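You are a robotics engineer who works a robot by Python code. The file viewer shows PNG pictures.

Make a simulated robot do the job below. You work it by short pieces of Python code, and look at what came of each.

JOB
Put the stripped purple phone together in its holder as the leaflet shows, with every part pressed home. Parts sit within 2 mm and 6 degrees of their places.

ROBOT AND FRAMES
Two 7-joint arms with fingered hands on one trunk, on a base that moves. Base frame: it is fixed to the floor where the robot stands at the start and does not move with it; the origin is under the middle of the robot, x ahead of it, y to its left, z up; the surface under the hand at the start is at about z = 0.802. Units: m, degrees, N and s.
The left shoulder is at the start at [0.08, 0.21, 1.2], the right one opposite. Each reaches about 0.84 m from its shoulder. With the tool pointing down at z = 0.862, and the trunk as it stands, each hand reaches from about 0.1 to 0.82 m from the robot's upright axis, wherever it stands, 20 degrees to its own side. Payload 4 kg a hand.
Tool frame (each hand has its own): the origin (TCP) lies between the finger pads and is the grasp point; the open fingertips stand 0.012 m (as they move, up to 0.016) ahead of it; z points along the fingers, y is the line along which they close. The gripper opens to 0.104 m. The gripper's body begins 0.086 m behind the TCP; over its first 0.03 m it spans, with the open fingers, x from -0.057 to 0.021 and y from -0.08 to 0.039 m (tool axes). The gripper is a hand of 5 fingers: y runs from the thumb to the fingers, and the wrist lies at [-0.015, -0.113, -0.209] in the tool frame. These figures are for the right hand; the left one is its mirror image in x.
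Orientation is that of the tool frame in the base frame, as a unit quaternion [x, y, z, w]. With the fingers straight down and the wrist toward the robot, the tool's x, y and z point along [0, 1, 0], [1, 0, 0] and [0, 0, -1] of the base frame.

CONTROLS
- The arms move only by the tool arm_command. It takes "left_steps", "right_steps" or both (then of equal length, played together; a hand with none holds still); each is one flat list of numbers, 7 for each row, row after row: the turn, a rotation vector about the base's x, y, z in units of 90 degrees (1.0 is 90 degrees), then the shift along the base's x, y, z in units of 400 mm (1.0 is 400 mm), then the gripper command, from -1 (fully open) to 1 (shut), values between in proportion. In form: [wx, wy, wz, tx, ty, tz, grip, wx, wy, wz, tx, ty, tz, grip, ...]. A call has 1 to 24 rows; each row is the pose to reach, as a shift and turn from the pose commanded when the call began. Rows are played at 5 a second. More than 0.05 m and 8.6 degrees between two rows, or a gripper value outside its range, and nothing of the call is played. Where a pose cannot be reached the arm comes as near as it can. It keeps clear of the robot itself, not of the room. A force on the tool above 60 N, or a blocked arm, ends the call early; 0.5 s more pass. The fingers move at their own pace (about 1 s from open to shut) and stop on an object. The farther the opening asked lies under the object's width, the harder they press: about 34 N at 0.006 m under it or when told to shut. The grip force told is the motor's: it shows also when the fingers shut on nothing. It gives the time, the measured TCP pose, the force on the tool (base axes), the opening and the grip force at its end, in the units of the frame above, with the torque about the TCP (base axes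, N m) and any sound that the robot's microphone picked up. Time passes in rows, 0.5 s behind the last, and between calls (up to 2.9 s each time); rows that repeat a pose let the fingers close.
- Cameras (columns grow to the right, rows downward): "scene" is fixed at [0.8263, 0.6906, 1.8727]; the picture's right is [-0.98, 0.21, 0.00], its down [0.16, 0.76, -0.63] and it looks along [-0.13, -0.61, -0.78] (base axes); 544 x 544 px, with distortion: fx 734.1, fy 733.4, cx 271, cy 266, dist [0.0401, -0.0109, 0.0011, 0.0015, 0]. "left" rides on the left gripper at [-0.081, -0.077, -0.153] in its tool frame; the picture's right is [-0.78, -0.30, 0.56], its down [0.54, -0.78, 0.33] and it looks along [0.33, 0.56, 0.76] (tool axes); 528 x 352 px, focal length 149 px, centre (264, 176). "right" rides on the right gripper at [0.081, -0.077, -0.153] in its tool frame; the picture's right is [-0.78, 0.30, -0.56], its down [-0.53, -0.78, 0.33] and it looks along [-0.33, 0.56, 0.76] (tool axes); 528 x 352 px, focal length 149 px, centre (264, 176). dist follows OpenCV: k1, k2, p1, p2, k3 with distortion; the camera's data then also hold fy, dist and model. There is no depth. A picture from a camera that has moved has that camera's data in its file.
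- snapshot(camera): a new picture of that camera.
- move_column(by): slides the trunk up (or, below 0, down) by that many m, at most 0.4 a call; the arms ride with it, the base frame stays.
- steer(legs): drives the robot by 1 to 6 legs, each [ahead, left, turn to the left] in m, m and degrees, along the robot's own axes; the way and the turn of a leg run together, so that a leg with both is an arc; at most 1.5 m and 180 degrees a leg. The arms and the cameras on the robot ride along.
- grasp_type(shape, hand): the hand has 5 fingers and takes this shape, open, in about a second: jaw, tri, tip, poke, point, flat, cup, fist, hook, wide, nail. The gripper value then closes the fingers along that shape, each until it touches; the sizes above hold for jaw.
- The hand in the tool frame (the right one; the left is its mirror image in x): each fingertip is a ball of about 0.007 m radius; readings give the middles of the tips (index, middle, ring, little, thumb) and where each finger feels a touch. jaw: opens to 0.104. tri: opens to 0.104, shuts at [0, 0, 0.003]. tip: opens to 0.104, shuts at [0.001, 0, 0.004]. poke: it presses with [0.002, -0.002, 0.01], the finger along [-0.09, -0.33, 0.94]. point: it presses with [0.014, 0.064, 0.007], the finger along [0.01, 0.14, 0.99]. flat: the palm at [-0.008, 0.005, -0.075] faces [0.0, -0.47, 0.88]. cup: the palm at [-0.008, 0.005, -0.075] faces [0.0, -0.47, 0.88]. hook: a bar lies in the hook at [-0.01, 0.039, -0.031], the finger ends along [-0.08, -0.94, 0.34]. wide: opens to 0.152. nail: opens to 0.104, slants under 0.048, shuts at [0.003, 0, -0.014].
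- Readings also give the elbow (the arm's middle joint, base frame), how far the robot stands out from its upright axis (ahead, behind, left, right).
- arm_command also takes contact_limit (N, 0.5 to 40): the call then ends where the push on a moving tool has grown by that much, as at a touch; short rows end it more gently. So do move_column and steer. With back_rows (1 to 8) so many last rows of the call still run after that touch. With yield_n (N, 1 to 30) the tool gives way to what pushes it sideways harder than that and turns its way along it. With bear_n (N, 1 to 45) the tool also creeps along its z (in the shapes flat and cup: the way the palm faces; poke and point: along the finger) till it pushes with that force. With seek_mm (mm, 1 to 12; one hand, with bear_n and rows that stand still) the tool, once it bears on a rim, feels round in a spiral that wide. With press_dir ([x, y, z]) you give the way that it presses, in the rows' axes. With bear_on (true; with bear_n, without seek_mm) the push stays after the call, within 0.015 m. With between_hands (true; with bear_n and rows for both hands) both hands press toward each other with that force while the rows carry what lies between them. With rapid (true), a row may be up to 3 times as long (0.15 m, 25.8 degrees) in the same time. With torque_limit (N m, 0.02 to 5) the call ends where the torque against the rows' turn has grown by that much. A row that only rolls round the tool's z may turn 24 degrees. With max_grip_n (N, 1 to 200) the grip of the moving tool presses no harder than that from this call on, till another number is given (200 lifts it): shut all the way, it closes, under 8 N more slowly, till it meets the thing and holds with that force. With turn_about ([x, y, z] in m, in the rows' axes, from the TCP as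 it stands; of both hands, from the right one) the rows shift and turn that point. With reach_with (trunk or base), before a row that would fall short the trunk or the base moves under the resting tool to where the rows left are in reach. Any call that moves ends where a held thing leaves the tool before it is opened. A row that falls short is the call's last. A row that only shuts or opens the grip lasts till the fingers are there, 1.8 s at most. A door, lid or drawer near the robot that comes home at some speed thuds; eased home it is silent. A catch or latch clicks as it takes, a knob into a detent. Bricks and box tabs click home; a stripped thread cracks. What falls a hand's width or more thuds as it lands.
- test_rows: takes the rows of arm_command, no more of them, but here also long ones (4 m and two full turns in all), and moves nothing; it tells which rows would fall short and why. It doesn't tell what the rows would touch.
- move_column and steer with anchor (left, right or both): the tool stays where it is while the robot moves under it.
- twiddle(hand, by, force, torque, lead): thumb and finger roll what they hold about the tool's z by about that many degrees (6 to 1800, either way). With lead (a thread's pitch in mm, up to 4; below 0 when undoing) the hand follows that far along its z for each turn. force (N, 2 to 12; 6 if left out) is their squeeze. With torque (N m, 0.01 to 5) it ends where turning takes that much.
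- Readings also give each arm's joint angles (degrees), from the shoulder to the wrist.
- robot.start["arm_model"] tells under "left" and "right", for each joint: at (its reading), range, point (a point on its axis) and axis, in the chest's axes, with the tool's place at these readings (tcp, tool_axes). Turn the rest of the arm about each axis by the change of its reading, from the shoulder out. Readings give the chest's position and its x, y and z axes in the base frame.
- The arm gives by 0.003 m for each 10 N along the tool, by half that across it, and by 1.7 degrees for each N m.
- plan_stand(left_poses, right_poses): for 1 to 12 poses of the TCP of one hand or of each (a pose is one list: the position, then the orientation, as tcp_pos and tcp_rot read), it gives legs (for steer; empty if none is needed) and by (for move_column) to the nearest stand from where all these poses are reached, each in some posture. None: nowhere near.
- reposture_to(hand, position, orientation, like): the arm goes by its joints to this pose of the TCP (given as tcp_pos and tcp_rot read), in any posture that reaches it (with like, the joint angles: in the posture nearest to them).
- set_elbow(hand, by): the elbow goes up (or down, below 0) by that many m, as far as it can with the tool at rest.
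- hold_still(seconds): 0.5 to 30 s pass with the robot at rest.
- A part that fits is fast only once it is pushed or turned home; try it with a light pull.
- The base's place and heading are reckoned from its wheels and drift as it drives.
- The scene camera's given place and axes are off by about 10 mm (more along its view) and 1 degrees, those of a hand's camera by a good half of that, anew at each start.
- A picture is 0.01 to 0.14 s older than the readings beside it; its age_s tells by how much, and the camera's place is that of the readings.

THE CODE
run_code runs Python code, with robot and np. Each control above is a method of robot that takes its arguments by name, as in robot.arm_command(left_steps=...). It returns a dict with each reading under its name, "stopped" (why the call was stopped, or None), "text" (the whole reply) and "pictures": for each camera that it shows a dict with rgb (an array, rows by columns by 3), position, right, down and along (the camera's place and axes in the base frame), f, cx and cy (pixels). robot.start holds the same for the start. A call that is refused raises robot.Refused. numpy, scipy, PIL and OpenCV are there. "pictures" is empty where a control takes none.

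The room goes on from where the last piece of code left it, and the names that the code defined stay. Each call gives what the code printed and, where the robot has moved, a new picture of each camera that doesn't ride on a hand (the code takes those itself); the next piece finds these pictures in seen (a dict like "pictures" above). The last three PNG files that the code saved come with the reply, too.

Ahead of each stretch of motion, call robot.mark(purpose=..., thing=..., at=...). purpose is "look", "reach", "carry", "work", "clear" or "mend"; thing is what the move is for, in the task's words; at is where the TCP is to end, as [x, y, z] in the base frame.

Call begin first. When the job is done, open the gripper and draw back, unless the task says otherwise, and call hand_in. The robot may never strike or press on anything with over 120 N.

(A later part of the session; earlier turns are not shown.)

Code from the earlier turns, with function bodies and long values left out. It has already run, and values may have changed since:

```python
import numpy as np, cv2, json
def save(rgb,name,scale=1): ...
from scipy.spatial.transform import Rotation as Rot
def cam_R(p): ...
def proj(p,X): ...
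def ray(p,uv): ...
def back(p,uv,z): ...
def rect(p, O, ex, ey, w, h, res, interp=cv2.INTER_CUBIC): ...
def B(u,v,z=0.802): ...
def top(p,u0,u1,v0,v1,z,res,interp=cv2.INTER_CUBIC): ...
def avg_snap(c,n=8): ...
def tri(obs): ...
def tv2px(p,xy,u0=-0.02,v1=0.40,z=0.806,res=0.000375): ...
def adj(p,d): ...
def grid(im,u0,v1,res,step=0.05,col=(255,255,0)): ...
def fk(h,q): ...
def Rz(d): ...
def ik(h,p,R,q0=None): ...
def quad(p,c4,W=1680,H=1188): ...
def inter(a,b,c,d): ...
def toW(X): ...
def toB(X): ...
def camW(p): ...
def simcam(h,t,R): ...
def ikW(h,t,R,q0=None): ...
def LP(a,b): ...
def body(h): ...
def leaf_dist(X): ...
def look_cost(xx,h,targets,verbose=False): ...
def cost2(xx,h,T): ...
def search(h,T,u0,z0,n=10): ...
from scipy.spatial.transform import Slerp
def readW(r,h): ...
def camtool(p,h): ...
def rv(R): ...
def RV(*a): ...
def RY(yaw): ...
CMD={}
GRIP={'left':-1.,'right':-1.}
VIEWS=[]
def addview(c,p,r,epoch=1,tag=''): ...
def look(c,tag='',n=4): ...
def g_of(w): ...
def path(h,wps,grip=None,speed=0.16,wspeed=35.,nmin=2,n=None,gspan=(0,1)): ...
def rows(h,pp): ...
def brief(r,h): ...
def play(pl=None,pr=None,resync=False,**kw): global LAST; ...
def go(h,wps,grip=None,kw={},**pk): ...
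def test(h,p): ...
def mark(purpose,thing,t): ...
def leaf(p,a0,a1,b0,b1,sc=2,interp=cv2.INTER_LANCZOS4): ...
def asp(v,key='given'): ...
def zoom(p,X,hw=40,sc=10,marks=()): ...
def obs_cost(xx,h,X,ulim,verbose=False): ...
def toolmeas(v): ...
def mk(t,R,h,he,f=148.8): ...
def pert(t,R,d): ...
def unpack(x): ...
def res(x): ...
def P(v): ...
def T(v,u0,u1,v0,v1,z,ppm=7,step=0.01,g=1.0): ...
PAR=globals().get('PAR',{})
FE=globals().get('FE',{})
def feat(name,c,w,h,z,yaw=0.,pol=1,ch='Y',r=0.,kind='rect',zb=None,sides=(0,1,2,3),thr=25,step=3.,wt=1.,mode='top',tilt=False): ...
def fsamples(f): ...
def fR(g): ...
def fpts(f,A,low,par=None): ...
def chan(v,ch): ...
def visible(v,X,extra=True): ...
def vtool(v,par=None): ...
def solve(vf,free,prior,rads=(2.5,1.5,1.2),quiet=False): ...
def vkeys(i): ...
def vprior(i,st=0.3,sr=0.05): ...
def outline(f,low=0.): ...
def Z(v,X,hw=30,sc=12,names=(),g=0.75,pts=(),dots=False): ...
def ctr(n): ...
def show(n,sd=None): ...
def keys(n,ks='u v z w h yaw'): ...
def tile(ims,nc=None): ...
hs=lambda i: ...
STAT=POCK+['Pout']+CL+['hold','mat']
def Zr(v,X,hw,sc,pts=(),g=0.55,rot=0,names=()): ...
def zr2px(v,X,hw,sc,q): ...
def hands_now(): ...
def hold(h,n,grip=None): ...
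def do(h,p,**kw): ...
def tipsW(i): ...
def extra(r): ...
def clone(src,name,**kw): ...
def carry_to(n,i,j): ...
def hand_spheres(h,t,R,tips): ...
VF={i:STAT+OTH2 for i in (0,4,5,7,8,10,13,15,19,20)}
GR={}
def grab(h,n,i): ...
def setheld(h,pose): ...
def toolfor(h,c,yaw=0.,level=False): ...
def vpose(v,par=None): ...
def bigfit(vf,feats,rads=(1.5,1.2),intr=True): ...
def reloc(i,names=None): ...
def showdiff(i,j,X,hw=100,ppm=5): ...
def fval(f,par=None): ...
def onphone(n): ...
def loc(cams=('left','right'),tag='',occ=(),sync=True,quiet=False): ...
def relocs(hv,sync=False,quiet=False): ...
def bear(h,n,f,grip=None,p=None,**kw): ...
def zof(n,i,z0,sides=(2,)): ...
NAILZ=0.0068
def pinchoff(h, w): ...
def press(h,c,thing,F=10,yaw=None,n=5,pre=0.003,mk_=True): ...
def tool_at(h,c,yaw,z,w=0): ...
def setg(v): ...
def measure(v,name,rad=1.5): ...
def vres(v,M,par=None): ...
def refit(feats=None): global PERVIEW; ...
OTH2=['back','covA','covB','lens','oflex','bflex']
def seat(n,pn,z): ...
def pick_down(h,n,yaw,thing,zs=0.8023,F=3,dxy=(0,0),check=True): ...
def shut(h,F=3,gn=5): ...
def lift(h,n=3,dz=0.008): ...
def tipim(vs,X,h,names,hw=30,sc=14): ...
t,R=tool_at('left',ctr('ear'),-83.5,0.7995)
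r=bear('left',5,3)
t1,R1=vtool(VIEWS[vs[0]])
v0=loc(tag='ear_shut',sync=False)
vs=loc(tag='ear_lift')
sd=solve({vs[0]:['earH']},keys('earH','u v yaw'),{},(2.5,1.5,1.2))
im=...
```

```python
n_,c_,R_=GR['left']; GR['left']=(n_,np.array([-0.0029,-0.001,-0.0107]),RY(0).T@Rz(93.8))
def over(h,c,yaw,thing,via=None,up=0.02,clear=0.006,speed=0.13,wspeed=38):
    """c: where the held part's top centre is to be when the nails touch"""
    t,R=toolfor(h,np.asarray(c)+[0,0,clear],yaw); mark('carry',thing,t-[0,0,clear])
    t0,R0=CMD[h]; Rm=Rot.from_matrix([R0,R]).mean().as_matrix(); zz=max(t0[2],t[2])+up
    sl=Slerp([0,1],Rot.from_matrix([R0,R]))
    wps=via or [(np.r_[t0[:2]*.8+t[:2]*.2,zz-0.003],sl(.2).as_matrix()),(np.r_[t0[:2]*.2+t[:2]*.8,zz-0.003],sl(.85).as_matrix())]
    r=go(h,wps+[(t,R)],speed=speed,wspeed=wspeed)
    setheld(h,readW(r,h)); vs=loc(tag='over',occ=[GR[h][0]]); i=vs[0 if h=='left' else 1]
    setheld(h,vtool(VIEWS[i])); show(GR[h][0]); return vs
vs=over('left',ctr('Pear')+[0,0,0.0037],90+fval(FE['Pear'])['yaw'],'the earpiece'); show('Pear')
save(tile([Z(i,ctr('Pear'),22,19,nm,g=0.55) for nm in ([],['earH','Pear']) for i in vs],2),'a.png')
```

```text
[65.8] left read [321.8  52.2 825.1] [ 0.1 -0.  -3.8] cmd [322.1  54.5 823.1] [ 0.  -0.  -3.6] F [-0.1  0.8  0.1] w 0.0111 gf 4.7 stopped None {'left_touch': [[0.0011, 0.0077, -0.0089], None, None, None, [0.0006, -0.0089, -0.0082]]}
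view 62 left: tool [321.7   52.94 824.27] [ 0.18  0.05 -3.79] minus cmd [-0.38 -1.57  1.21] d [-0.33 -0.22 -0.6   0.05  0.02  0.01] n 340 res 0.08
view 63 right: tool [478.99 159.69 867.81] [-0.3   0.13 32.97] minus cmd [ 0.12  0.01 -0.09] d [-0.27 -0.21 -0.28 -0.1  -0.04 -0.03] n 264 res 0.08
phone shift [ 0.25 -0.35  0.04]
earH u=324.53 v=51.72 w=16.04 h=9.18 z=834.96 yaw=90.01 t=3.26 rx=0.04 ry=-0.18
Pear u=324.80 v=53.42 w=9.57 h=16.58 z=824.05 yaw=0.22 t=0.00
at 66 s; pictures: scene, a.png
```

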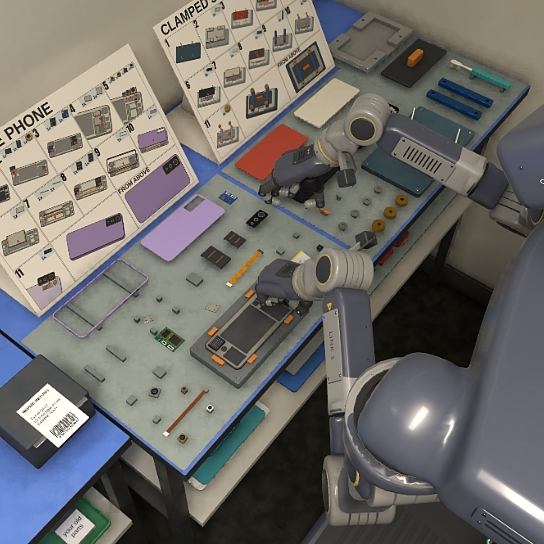

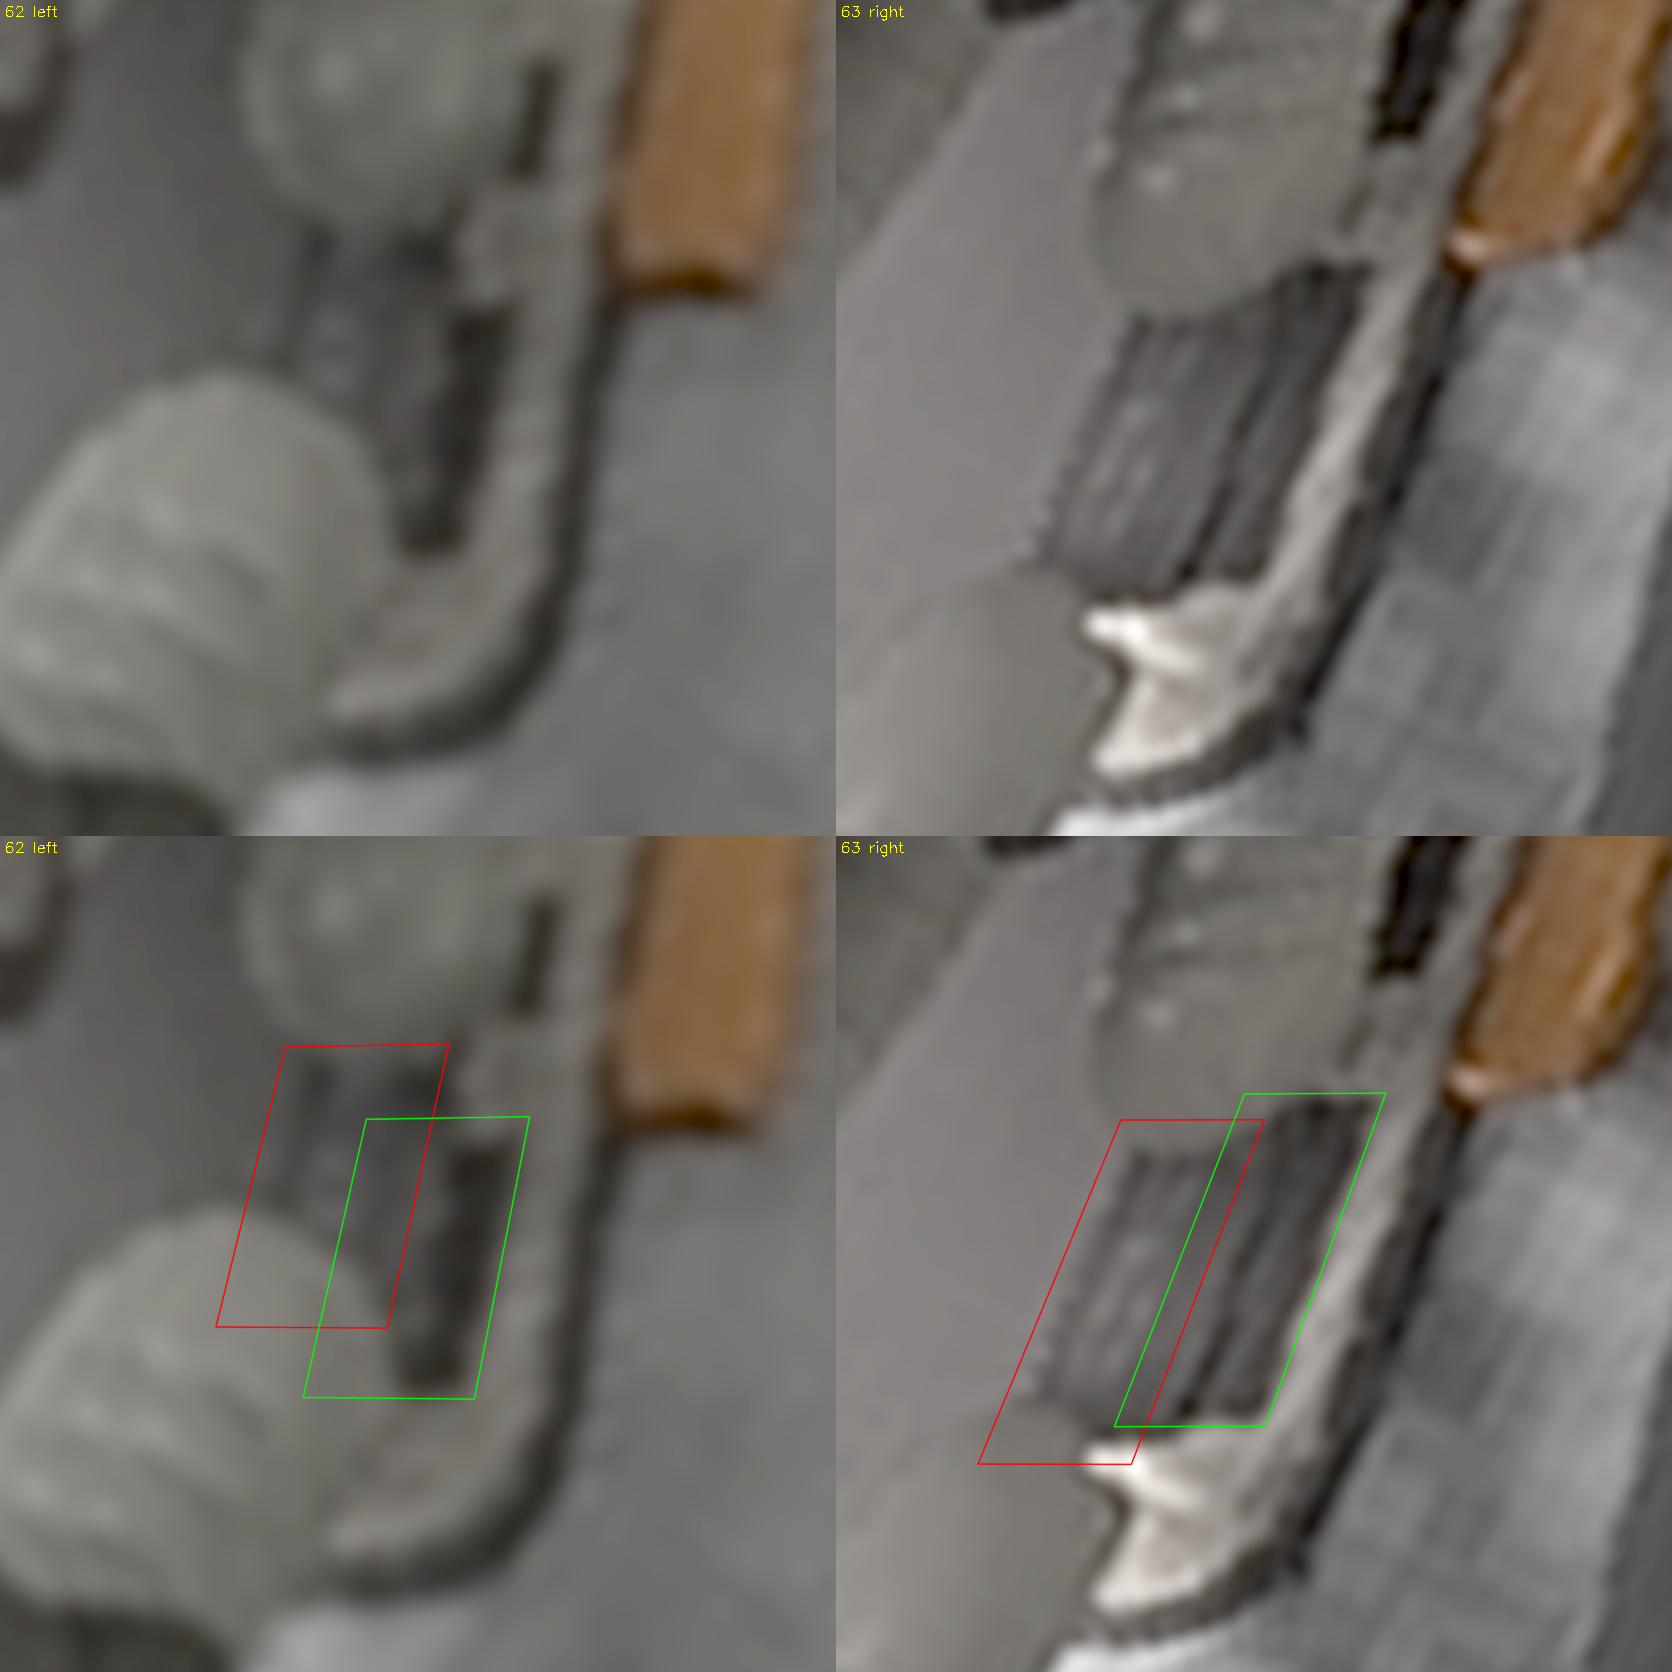

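```python
PAR['earH.v']+=0.9; PAR['earH.u']+=0.3; grab('left','earH',vs[0])
def down(h,c,yaw,thing,F=2,pre=0.0015,n=3,nb=4,**kw):
    t,R=toolfor(h,np.asarray(c)+[0,0,pre],yaw); mark('carry',thing,t-[0,0,pre])
    p=path(h,[(t,R)],n=n); p+=[p[-1]]*nb
    r=bear(h,0,F,p=p,**kw); print(r[h+'_fingertips'][0],r[h+'_fingertips'][4])
    setheld(h,readW(r,h)); vs=loc(tag='touch',occ=[GR[h][0]],sync=False); i=vs[0 if h=='left' else 1]
    setheld(h,vtool(VIEWS[i])); show(GR[h][0]); print('to go',((np.asarray(c)-ctr(GR[h][0]))*1000).round(2))
    CMD[h]=(np.r_[vtool(VIEWS[i])[0][:2],CMD[h][0][2]],vtool(VIEWS[i])[1]); return vs
vs=down('left',ctr('Pear')+[0,0,0.0037],90+fval(FE['Pear'])['yaw'],'the earpiece'); show('Pear')
save(tile([Z(i,ctr('Pear'),18,23,nm,g=0.55) for nm in ([],['earH','Pear']) for i in vs],2),'a.png')
```

```text
in hand [ -3.14  -0.08 -10.7 ] yaw 93.8
[67.3] left read [322.5  53.7 816.7] [ 0.1 -0.  -3.8] cmd [321.7  53.7 818.6] [ 0.   0.  -3.6] F [-0.9  0.9  2.5] w 0.0112 gf 4.5 stopped None {'left_mean force': [0.48, -0.36, 2.29], 'left_touch': [[-0.001, 0.0069, -0.0096], None, None, None, [-0.0005, -0.0087, -0.0082]], 'right_mean force': [-0.02, 0.04, 0.4]}
[-0.0025, 0.0121, -0.0141] [-0.0014, -0.0152, -0.0156]
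view 64 left: tool [322.16  54.21 816.59] [ 0.13 -0.   -3.8 ] minus cmd [0.49 0.51 0.64] d [-0.62 -0.42 -0.45  0.04  0.02 -0.04] n 322 res 0.07
view 65 right: tool [479.15 159.66 867.69] [-0.27  0.13 32.97] minus cmd [ 0.16 -0.03 -0.12] d [-0.24 -0.25 -0.29 -0.08 -0.03 -0.03] n 225 res 0.07
phone shift [ 0.55 -0.37  0.02]
earH u=325.28 v=53.89 w=16.04 h=9.18 z=827.28 yaw=90.00 t=3.26 rx=-0.01 ry=-0.13
to go [-0.48 -0.47  0.47]
Pear u=325.09 v=53.37 w=9.57 h=16.58 z=824.05 yaw=0.20 t=0.00
at 67 s; pictures: scene, a.png
```

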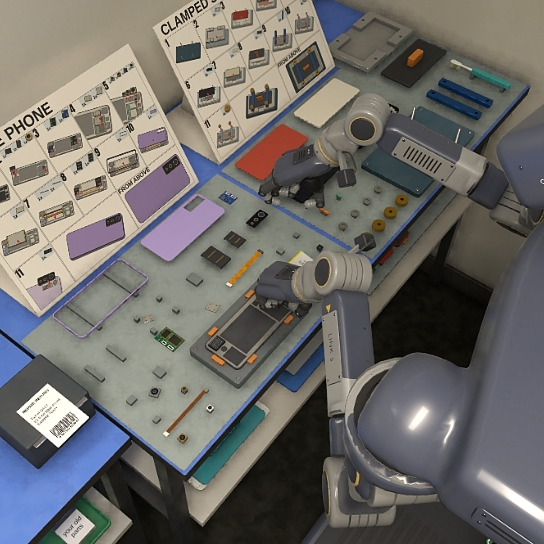

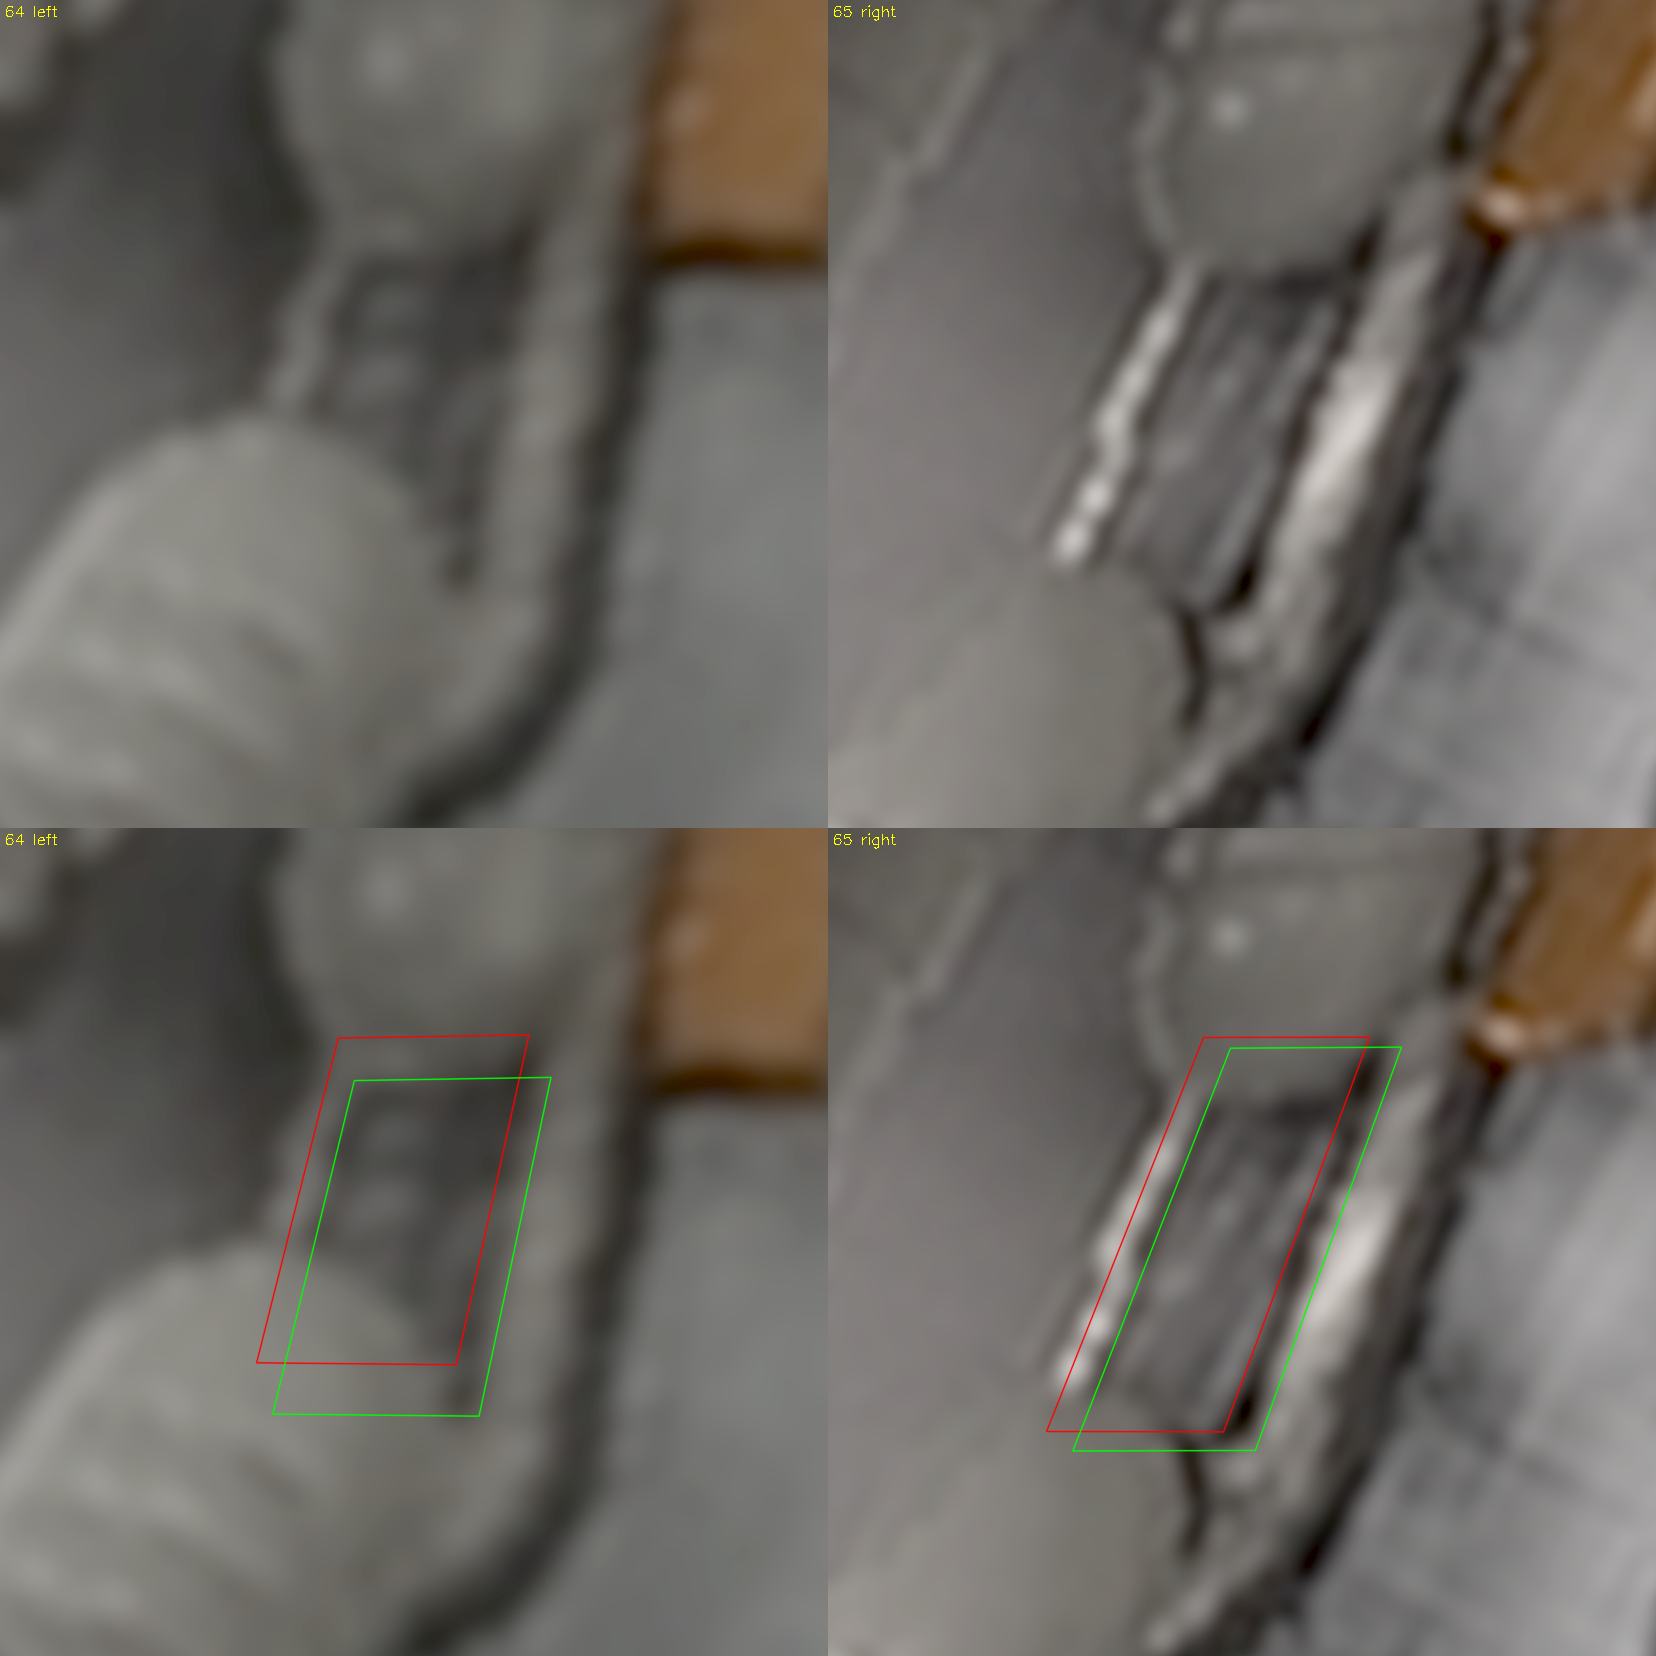

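```python
def release(h,w,thing,up=0.009):
    t=CMD[h][0].copy(); R=CMD[h][1]; g=g_of(w); mark('clear',thing,t+[0,0,up])
    r=do(h,[(t+[0,0,0.0005],R,g),(t+[0,0,0.0008],R,g),(t+[0,0,up*0.5],R,g),(t+[0,0,up],R,g)])
    return loc(tag='released',occ=[GR[h][0]])
vs=release('left',0.021,'the earpiece')
PAR.update({'earH.rx':0.,'earH.ry':0.,'earH.z':826.5,'earH.u':ctr('Pear')[0]*1000,'earH.v':ctr('Pear')[1]*1000})
FE['earH'].update(mode='back',thr=12)
sd=solve({i:['earH'] for i in vs},keys('earH','u v z yaw'),{'earH.z':(826.5,1.)},(1.5,1.2)); show('earH',sd); show('Pear')
save(tile([Z(i,ctr('Pear'),18,23,nm,g=0.55) for nm in ([],['earH','Pear']) for i in vs],2),'a.png')
```

```text
[69.1] left read [321.8  52.9 826.9] [ 0.   0.  -3.9] cmd [322.2  54.2 825. ] [ 0.1 -0.  -3.8] F [ 0.4 -0.6  1.4] w 0.0212 gf 0.1 stopped None {}
view 66 left: tool [321.84  53.53 825.94] [ 0.13 -0.   -3.85] minus cmd [-0.31 -0.68  0.99] d [-0.14  0.21 -0.36  0.11 -0.01  0.02] n 356 res 0.07
view 67 right: tool [479.2  159.69 867.72] [-0.27  0.14 32.98] minus cmd [ 0.21  0.01 -0.08] d [-0.32 -0.23 -0.31 -0.08 -0.03 -0.02] n 256 res 0.07
phone shift [ 0.32 -0.34 -0.01]
fit {66: (9, 0.07), 67: (15, 0.19)}
earH u=324.79±0.30 v=53.16±0.11 w=16.04 h=9.18 z=825.58±0.44 yaw=89.68±1.35 t=3.26
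Pear u=324.85 v=53.36 w=9.57 h=16.58 z=824.05 yaw=0.16 t=0.00
at 69 s; pictures: scene, a.png
```

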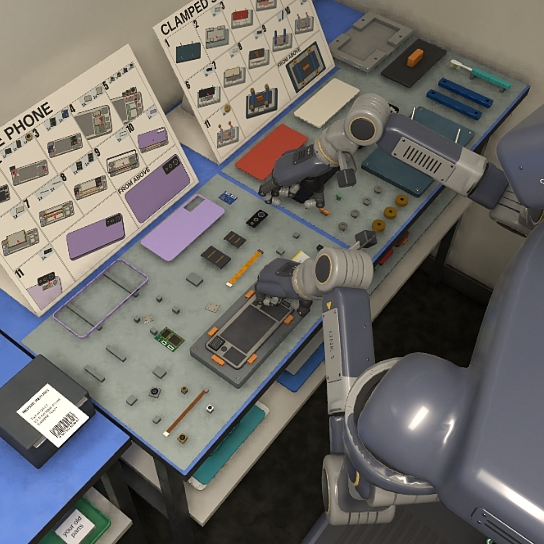

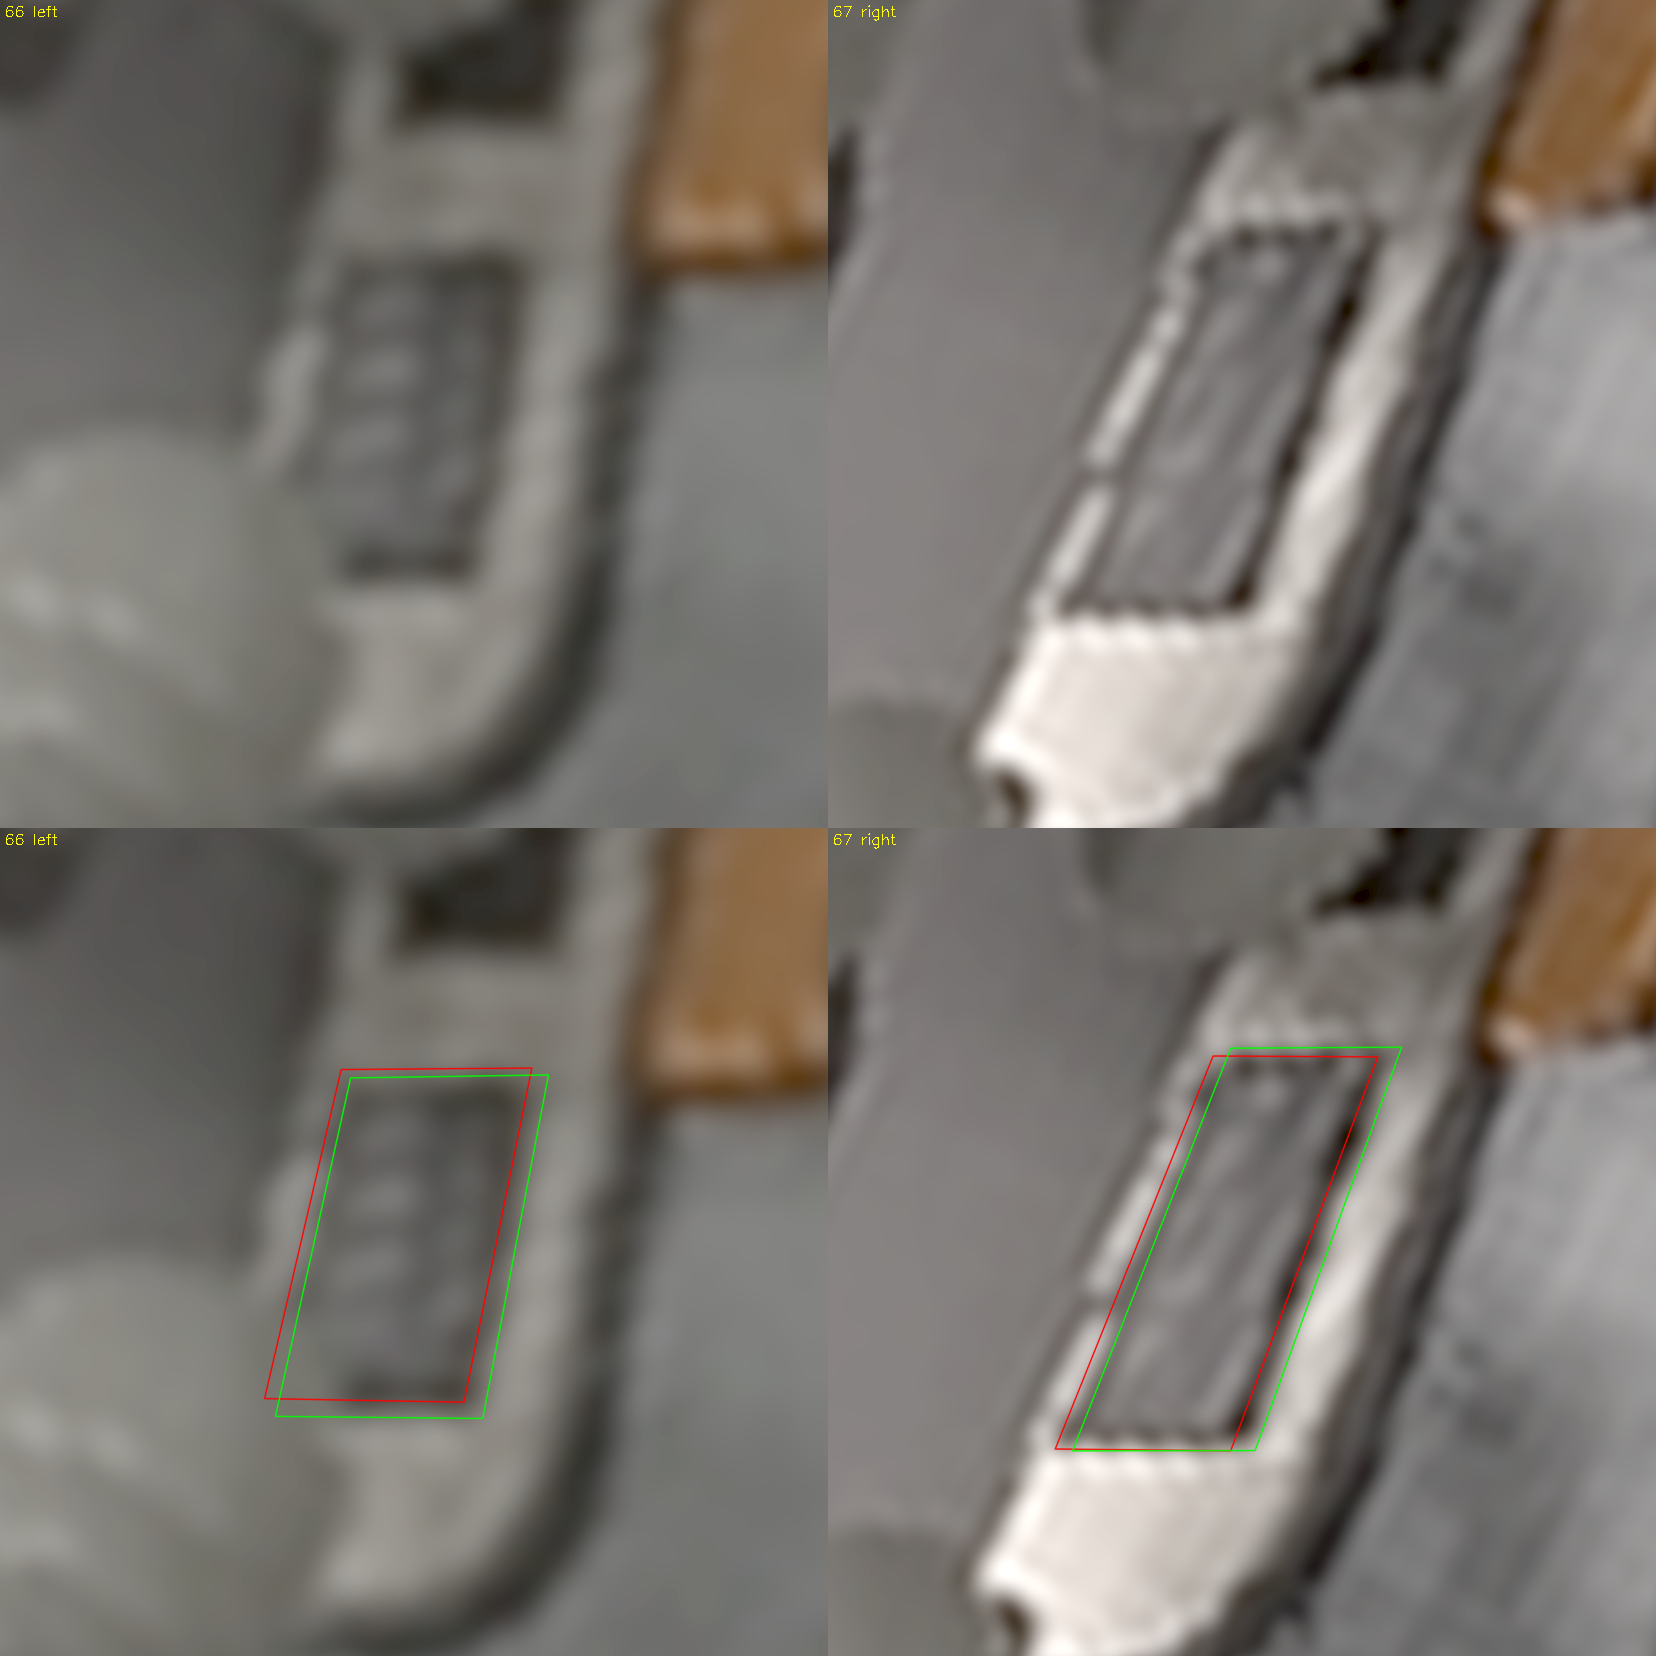

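```python
r=press('left',ctr('Pear')+[0,0,0.0018],'the earpiece',12); extra(r)
seat('earH','Pear',825.8); PAR['earH.yaw']=90+PAR['ph.yaw']; OCC=['spkH','earH']
feat('motc',(93.6,86.2),5.5,5.5,812.3,0,pol=-1,kind='circ',thr=15,step=1.5)
feat('mot','motc.u motc.v'.split(),10,10,'motc.z',0,pol=1,ch='RB',kind='circ',mode='sil',zb=3,thr=10,step=2)
vv=(0,4,7,52,54,56,60)
sd=solve({i:['motc','mot'] for i in vv},keys('motc','u v z w')+keys('mot','w t'),{'mot.t':(3,0.5),'mot.w':(10,0.5)},(2,1.5,1.2)); show('motc',sd); show('mot',sd)
save(tile([Zr(i,ctr('mot'),12,18,names=['mot','motc'],g=0.8) for i in vv],4),'a.png')
```

```text
[70.4] left read [320.4  53.6 821.8] [ 0.1  0.2 -3.9] cmd [320.8  52.6 822.1] [ 0.1 -0.  -3.9] F [ 0.8 -0.3 -0.3] w 0.0 gf 0.1 stopped None {}
[71.9] left read [322.2  54.6 817.9] [ 0.6 -0.3 -4. ] cmd [320.8  52.6 822.1] [ 0.1 -0.  -3.9] F [ 0.2 -0.6 12.5] w 0.0 gf 4.4 stopped None {'left_mean force': [0.63, 0.06, 8.43], 'left_touch': [[-0.0033, 0.0012, -0.0111], None, None, None, None], 'right_mean force': [0.05, -0.12, 0.17]}
   left_mean force: [0.63, 0.06, 8.43] | left_touch: [[-0.0033, 0.0012, -0.0111], -, -, -, -] | right_mean force: [0.05, -0.12, 0.17]
fit {0: (24, 0.2), 4: (24, 0.23), 7: (22, 0.18), 52: (25, 0.09), 54: (25, 0.08), 56: (25, 0.12), 60: (25, 0.08)}
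motc u=94.80±0.05 v=85.96±0.03 w=5.71±0.08 h=5.71±0.08 z=813.21±0.14 yaw=0.00 t=0.00
mot u=94.80±0.05 v=85.96±0.03 w=9.52±0.08 h=9.52±0.08 z=813.21±0.14 yaw=0.00 t=2.03±0.23
at 72 s; pictures: scene, a.png
```

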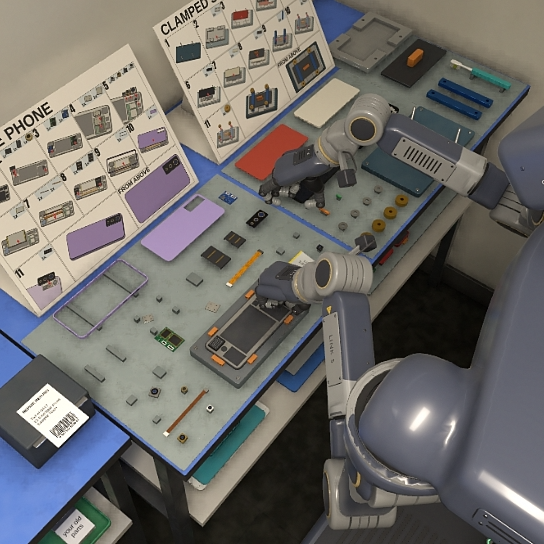

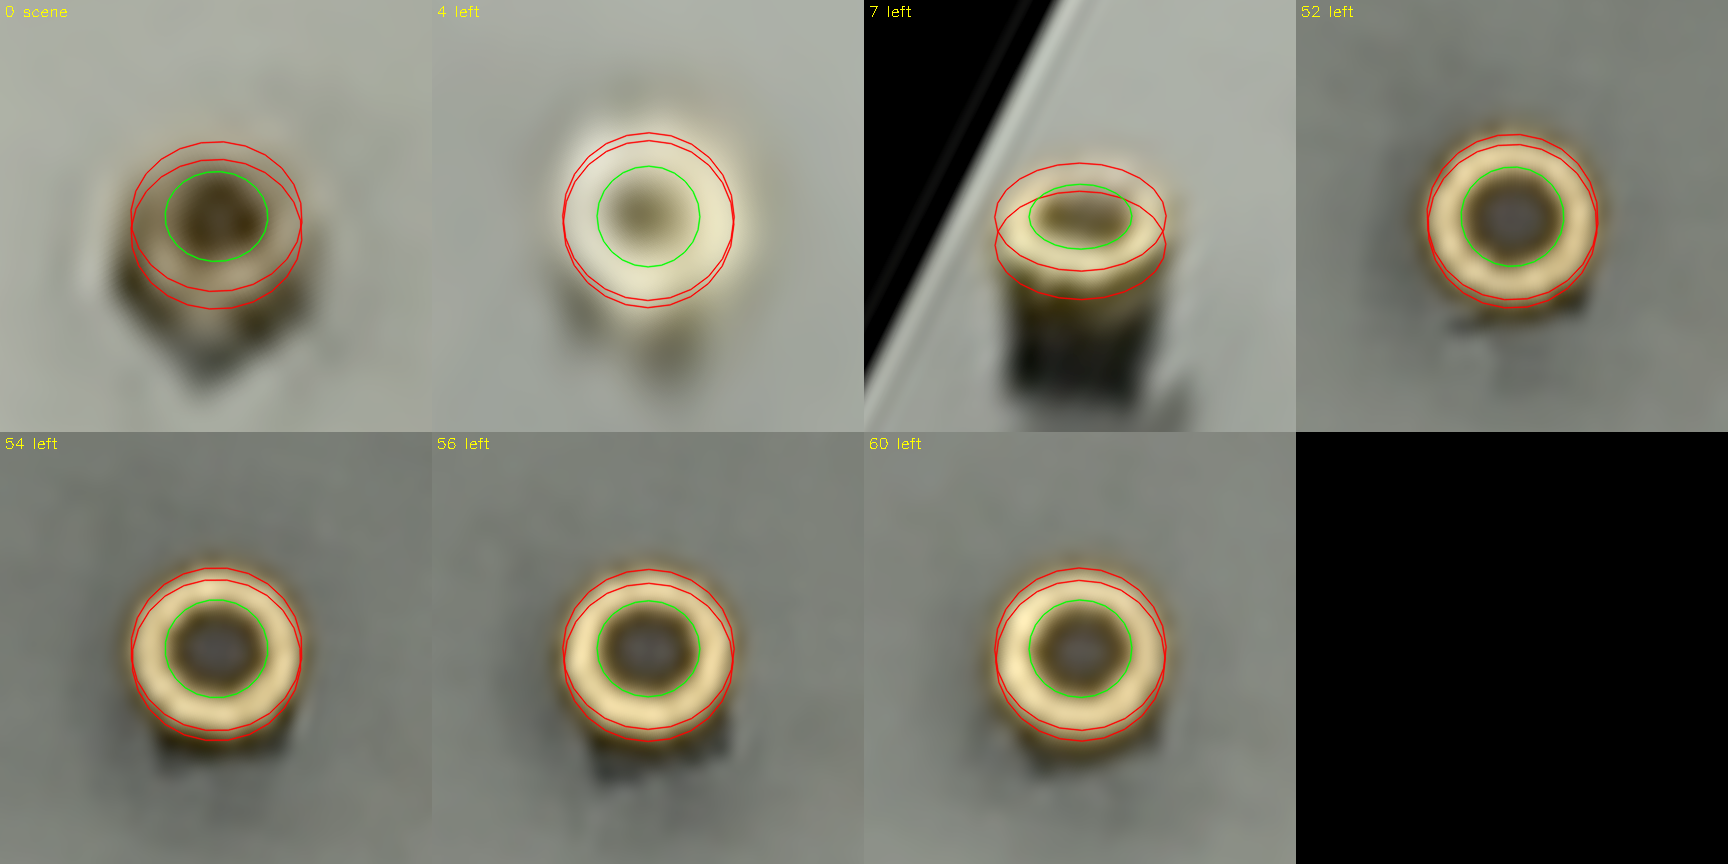

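```python
NAILZ=0.0073
def travel(h,t,R,w,thing,zup=None,purpose='reach',speed=0.14,wspeed=38,gspan=(0.25,0.8),other=None):
    t0,R0=CMD[h]; zz=zup or max(0.845,t[2]+0.01); sl=Slerp([0,1],Rot.from_matrix([R0,R]))
    mark(purpose,thing,t)
    wps=[(np.r_[t0[:2]*.96+t[:2]*.04,max(t0[2]+0.004,min(zz-0.008,t0[2]+0.024))],sl(.03).as_matrix()),(np.r_[t0[:2]*.55+t[:2]*.45,zz],sl(.5).as_matrix()),(np.r_[t0[:2]*.1+t[:2]*.9,max(t[2]+0.012,zz-0.012)],sl(.93).as_matrix()),(t,R)]
    p=path(h,wps,None if w is None else g_of(w),speed=speed,wspeed=wspeed,gspan=gspan)
    return play(*((p,other) if h=='left' else (other,p)))
t,R=tool_at('left',ctr('mot')+[0,0.0005,0],-90,0.8125)
r=travel('left',t,R,0.021,'the vibration motor')
vs=loc(tag='mot_hover')
save(tile(tipim(vs[:1],ctr('mot'),'left',['mot'])+[Z(vs[1],ctr('Pear'),30,14,['earH'],g=0.6)]),'a.png')
```

```text
[75.5] left read [ 94.5  88.9 809.1] [  0.2  -0.2 -89.9] cmd [ 95.6  88.7 812.5] [  0.  -0. -90.] F [0.5 0.1 0. ] w 0.0209 gf 0.2 stopped None {}
view 68 left: tool [ 96.1   89.96 809.94] [ 5.000e-02 -2.200e-01 -8.987e+01] minus cmd [ 0.51  1.31 -2.56] d [ 1.51  0.78  0.39 -0.02  0.04 -0.02] n 511 res 0.09
view 69 right: tool [478.63 159.74 867.79] [-0.26  0.13 32.99] minus cmd [-0.58  0.04  0.07] d [-0.24 -0.28 -0.4  -0.07 -0.02 -0.01] n 598 res 0.06
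phone shift [ 0.26 -0.37 -0.06]
at 76 s; pictures: scene, a.png
```

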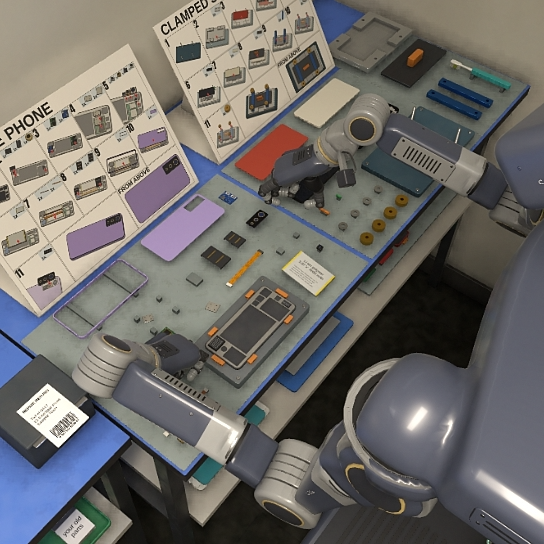

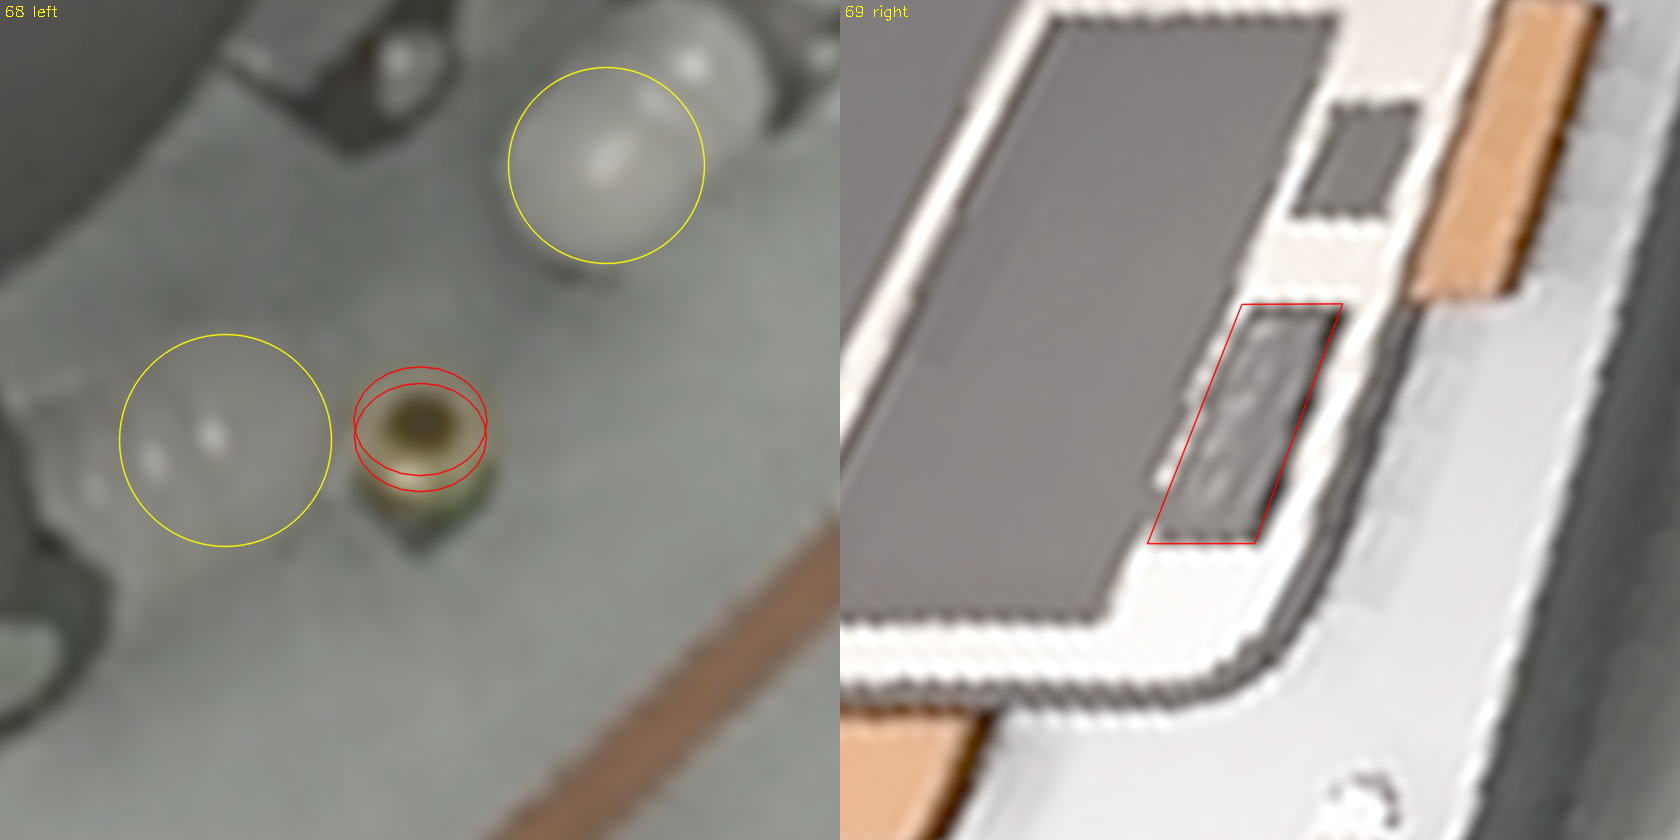

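```python
for i in (56,60,68): VF[i]=STAT+OTH2
def regroup():
    seat('spkH','Pspk',PAR['ph.z']+2.6); seat('earH','Pear',PAR['ph.z']+1.75)
sd=refit(); regroup(); relocs([68,69],sync=True)
vv=(0,4,7,52,54,56,60,68)
sd=solve({i:['motc','mot'] for i in vv},keys('motc','u v z w')+keys('mot','w t'),{'mot.t':(3,0.5),'mot.w':(10,0.5)},(2,1.5,1.2)); show('mot',sd); show('Pmot')
t,R=tool_at('left',ctr('mot')+[0,0.0003,0],-90,PAR['motc.z']/1000-0.003-NAILZ+0.0002)
mark('reach','the vibration motor',t)
r=go('left',[(t,R)],n=3)
vs=loc(tag='mot_down'); t1,R1=vtool(VIEWS[vs[0]]); print('part in tool frame',((ctr('mot')-t1)@R1*1000).round(1),r['left_fingertips'])
save(tile(tipim(vs[:1],ctr('mot'),'left',['mot'])),'a.png')
```

```text
fit {0: (797, 0.06), 4: (736, 0.08), 5: (753, 0.06), 7: (418, 0.09), 8: (647, 0.07), 10: (301, 0.07), 13: (169, 0.09), 15: (125, 0.06), 19: (189, 0.08), 20: (645, 0.07), 6: (40, 0.04), 21: (566, 0.08), 31: (575, 0.07), 52: (650, 0.08), 53: (615, 0.06), 56: (634, 0.09), 60: (657, 0.07), 68: (552, 0.09)}
left ['1.23±0.29', '1.85±0.30', '-1.18±0.69', '-0.16±0.03', '0.07±0.03', '0.11±0.08', '148.80±0.00', '263.50±0.00', '175.50±0.00', '0.17±0.02']
right ['0.55±0.56', '-2.94±0.54', '-6.26±0.74', '-0.20±0.05', '0.02±0.04', '-0.51±0.09', '148.80±0.00', '263.50±0.00', '175.50±0.00', '0.10±0.01']
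{4: [0.68, -0.36, 0.18, -0.07, 0.0, -0.02], 5: [-0.66, -0.53, 0.27, 0.01, -0.02, 0.02], 7: [0.49, -0.14, -0.78, -0.15, 0.01, -0.03], 8: [0.34, 0.45, 0.09, 0.03, 0.02, -0.0], 10: [-0.26, -0.44, -0.13, -0.03, 0.01, 0.0], 13: [0.58, 0.29, -0.34, -0.03, -0.05, -0.02], 15: [-0.69, 0.21, -0.71, 0.07, -0.01, -0.0], 19: [-0.38, 0.42, -0.21, 0.0, -0.03, 0.02], 20: [0.11, 0.47, 0.13, 0.03, 0.01, 0.01], 6: [-0.03, 0.26, 0.08, 0.01, 0.0, -0.0], 21: [-0.28, -0.16, 0.83, 0.06, 0.08, -0.0], 31: [-0.0, -0.77, 0.79, 0.12, 0.04, 0.02], 52: [0.26, -0.14, -0.05, 0.07, -0.04, 0.0], 53: [-0.17, -0.17, -0.39, -0.07, -0.02, -0.02], 56: [0.54, -0.0, 0.14, -0.04, -0.01, 0.05], 60: [-0.69, 0.04, -0.22, -0.09, -0.01, 0.02], 68: [0.6, 0.4, 0.47, 0.02, 0.04, -0.03]}
view 68 left: tool [ 95.19  89.54 809.95] [  0.09  -0.21 -89.87] minus cmd [-0.92 -0.43  0.01] d [ 0.59  0.35  0.4   0.01  0.02 -0.02] n 512 res 0.08
view 69 right: tool [478.64 159.81 867.82] [-0.25  0.13 32.99] minus cmd [0.01 0.08 0.02] d [-0.23 -0.2  -0.37 -0.06 -0.02 -0.01] n 598 res 0.06
phone shift [ 0.24 -0.36 -0.06]
fit {0: (24, 0.18), 4: (24, 0.23), 7: (22, 0.16), 52: (25, 0.07), 54: (20, 0.86), 56: (25, 0.14), 60: (25, 0.07), 68: (23, 0.21)}
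mot u=94.17±0.05 v=86.22±0.04 w=9.56±0.08 h=9.56±0.08 z=813.21±0.13 yaw=0.00 t=2.18±0.23
Pmot u=186.26 v=79.25 w=10.51 h=10.51 z=824.11 yaw=0.12 t=0.00
[76.5] left read [ 95.8  87.6 804.2] [  0.    0.4 -89.9] cmd [ 95.   88.7 803.1] [  0.  -0. -90.] F [-0.  -0.6  0. ] w 0.0209 gf 0.0 stopped None {}
view 70 left: tool [ 94.35  88.45 804.05] [-2.000e-02  4.700e-01 -8.976e+01] minus cmd [-0.61 -0.27  0.94] d [-0.56  0.56  0.13  0.05  0.02  0.1 ] n 515 res 0.09
view 71 right: tool [478.84 159.69 867.88] [-0.23  0.12 32.99] minus cmd [ 0.2  -0.12  0.06] d [-0.24 -0.26 -0.31 -0.04 -0.02 -0.01] n 584 res 0.07
phone shift [ 0.26 -0.36 -0.06]
part in tool frame [-2.2 -0.2 -9.2] [[-0.0028, 0.0184, -0.014], [0.0092, -0.0042, -0.0472], [0.0252, -0.0063, -0.0552], [0.0372, -0.008, -0.0618], [-0.0023, -0.0173, -0.015]]
at 77 s; pictures: scene, a.png
```

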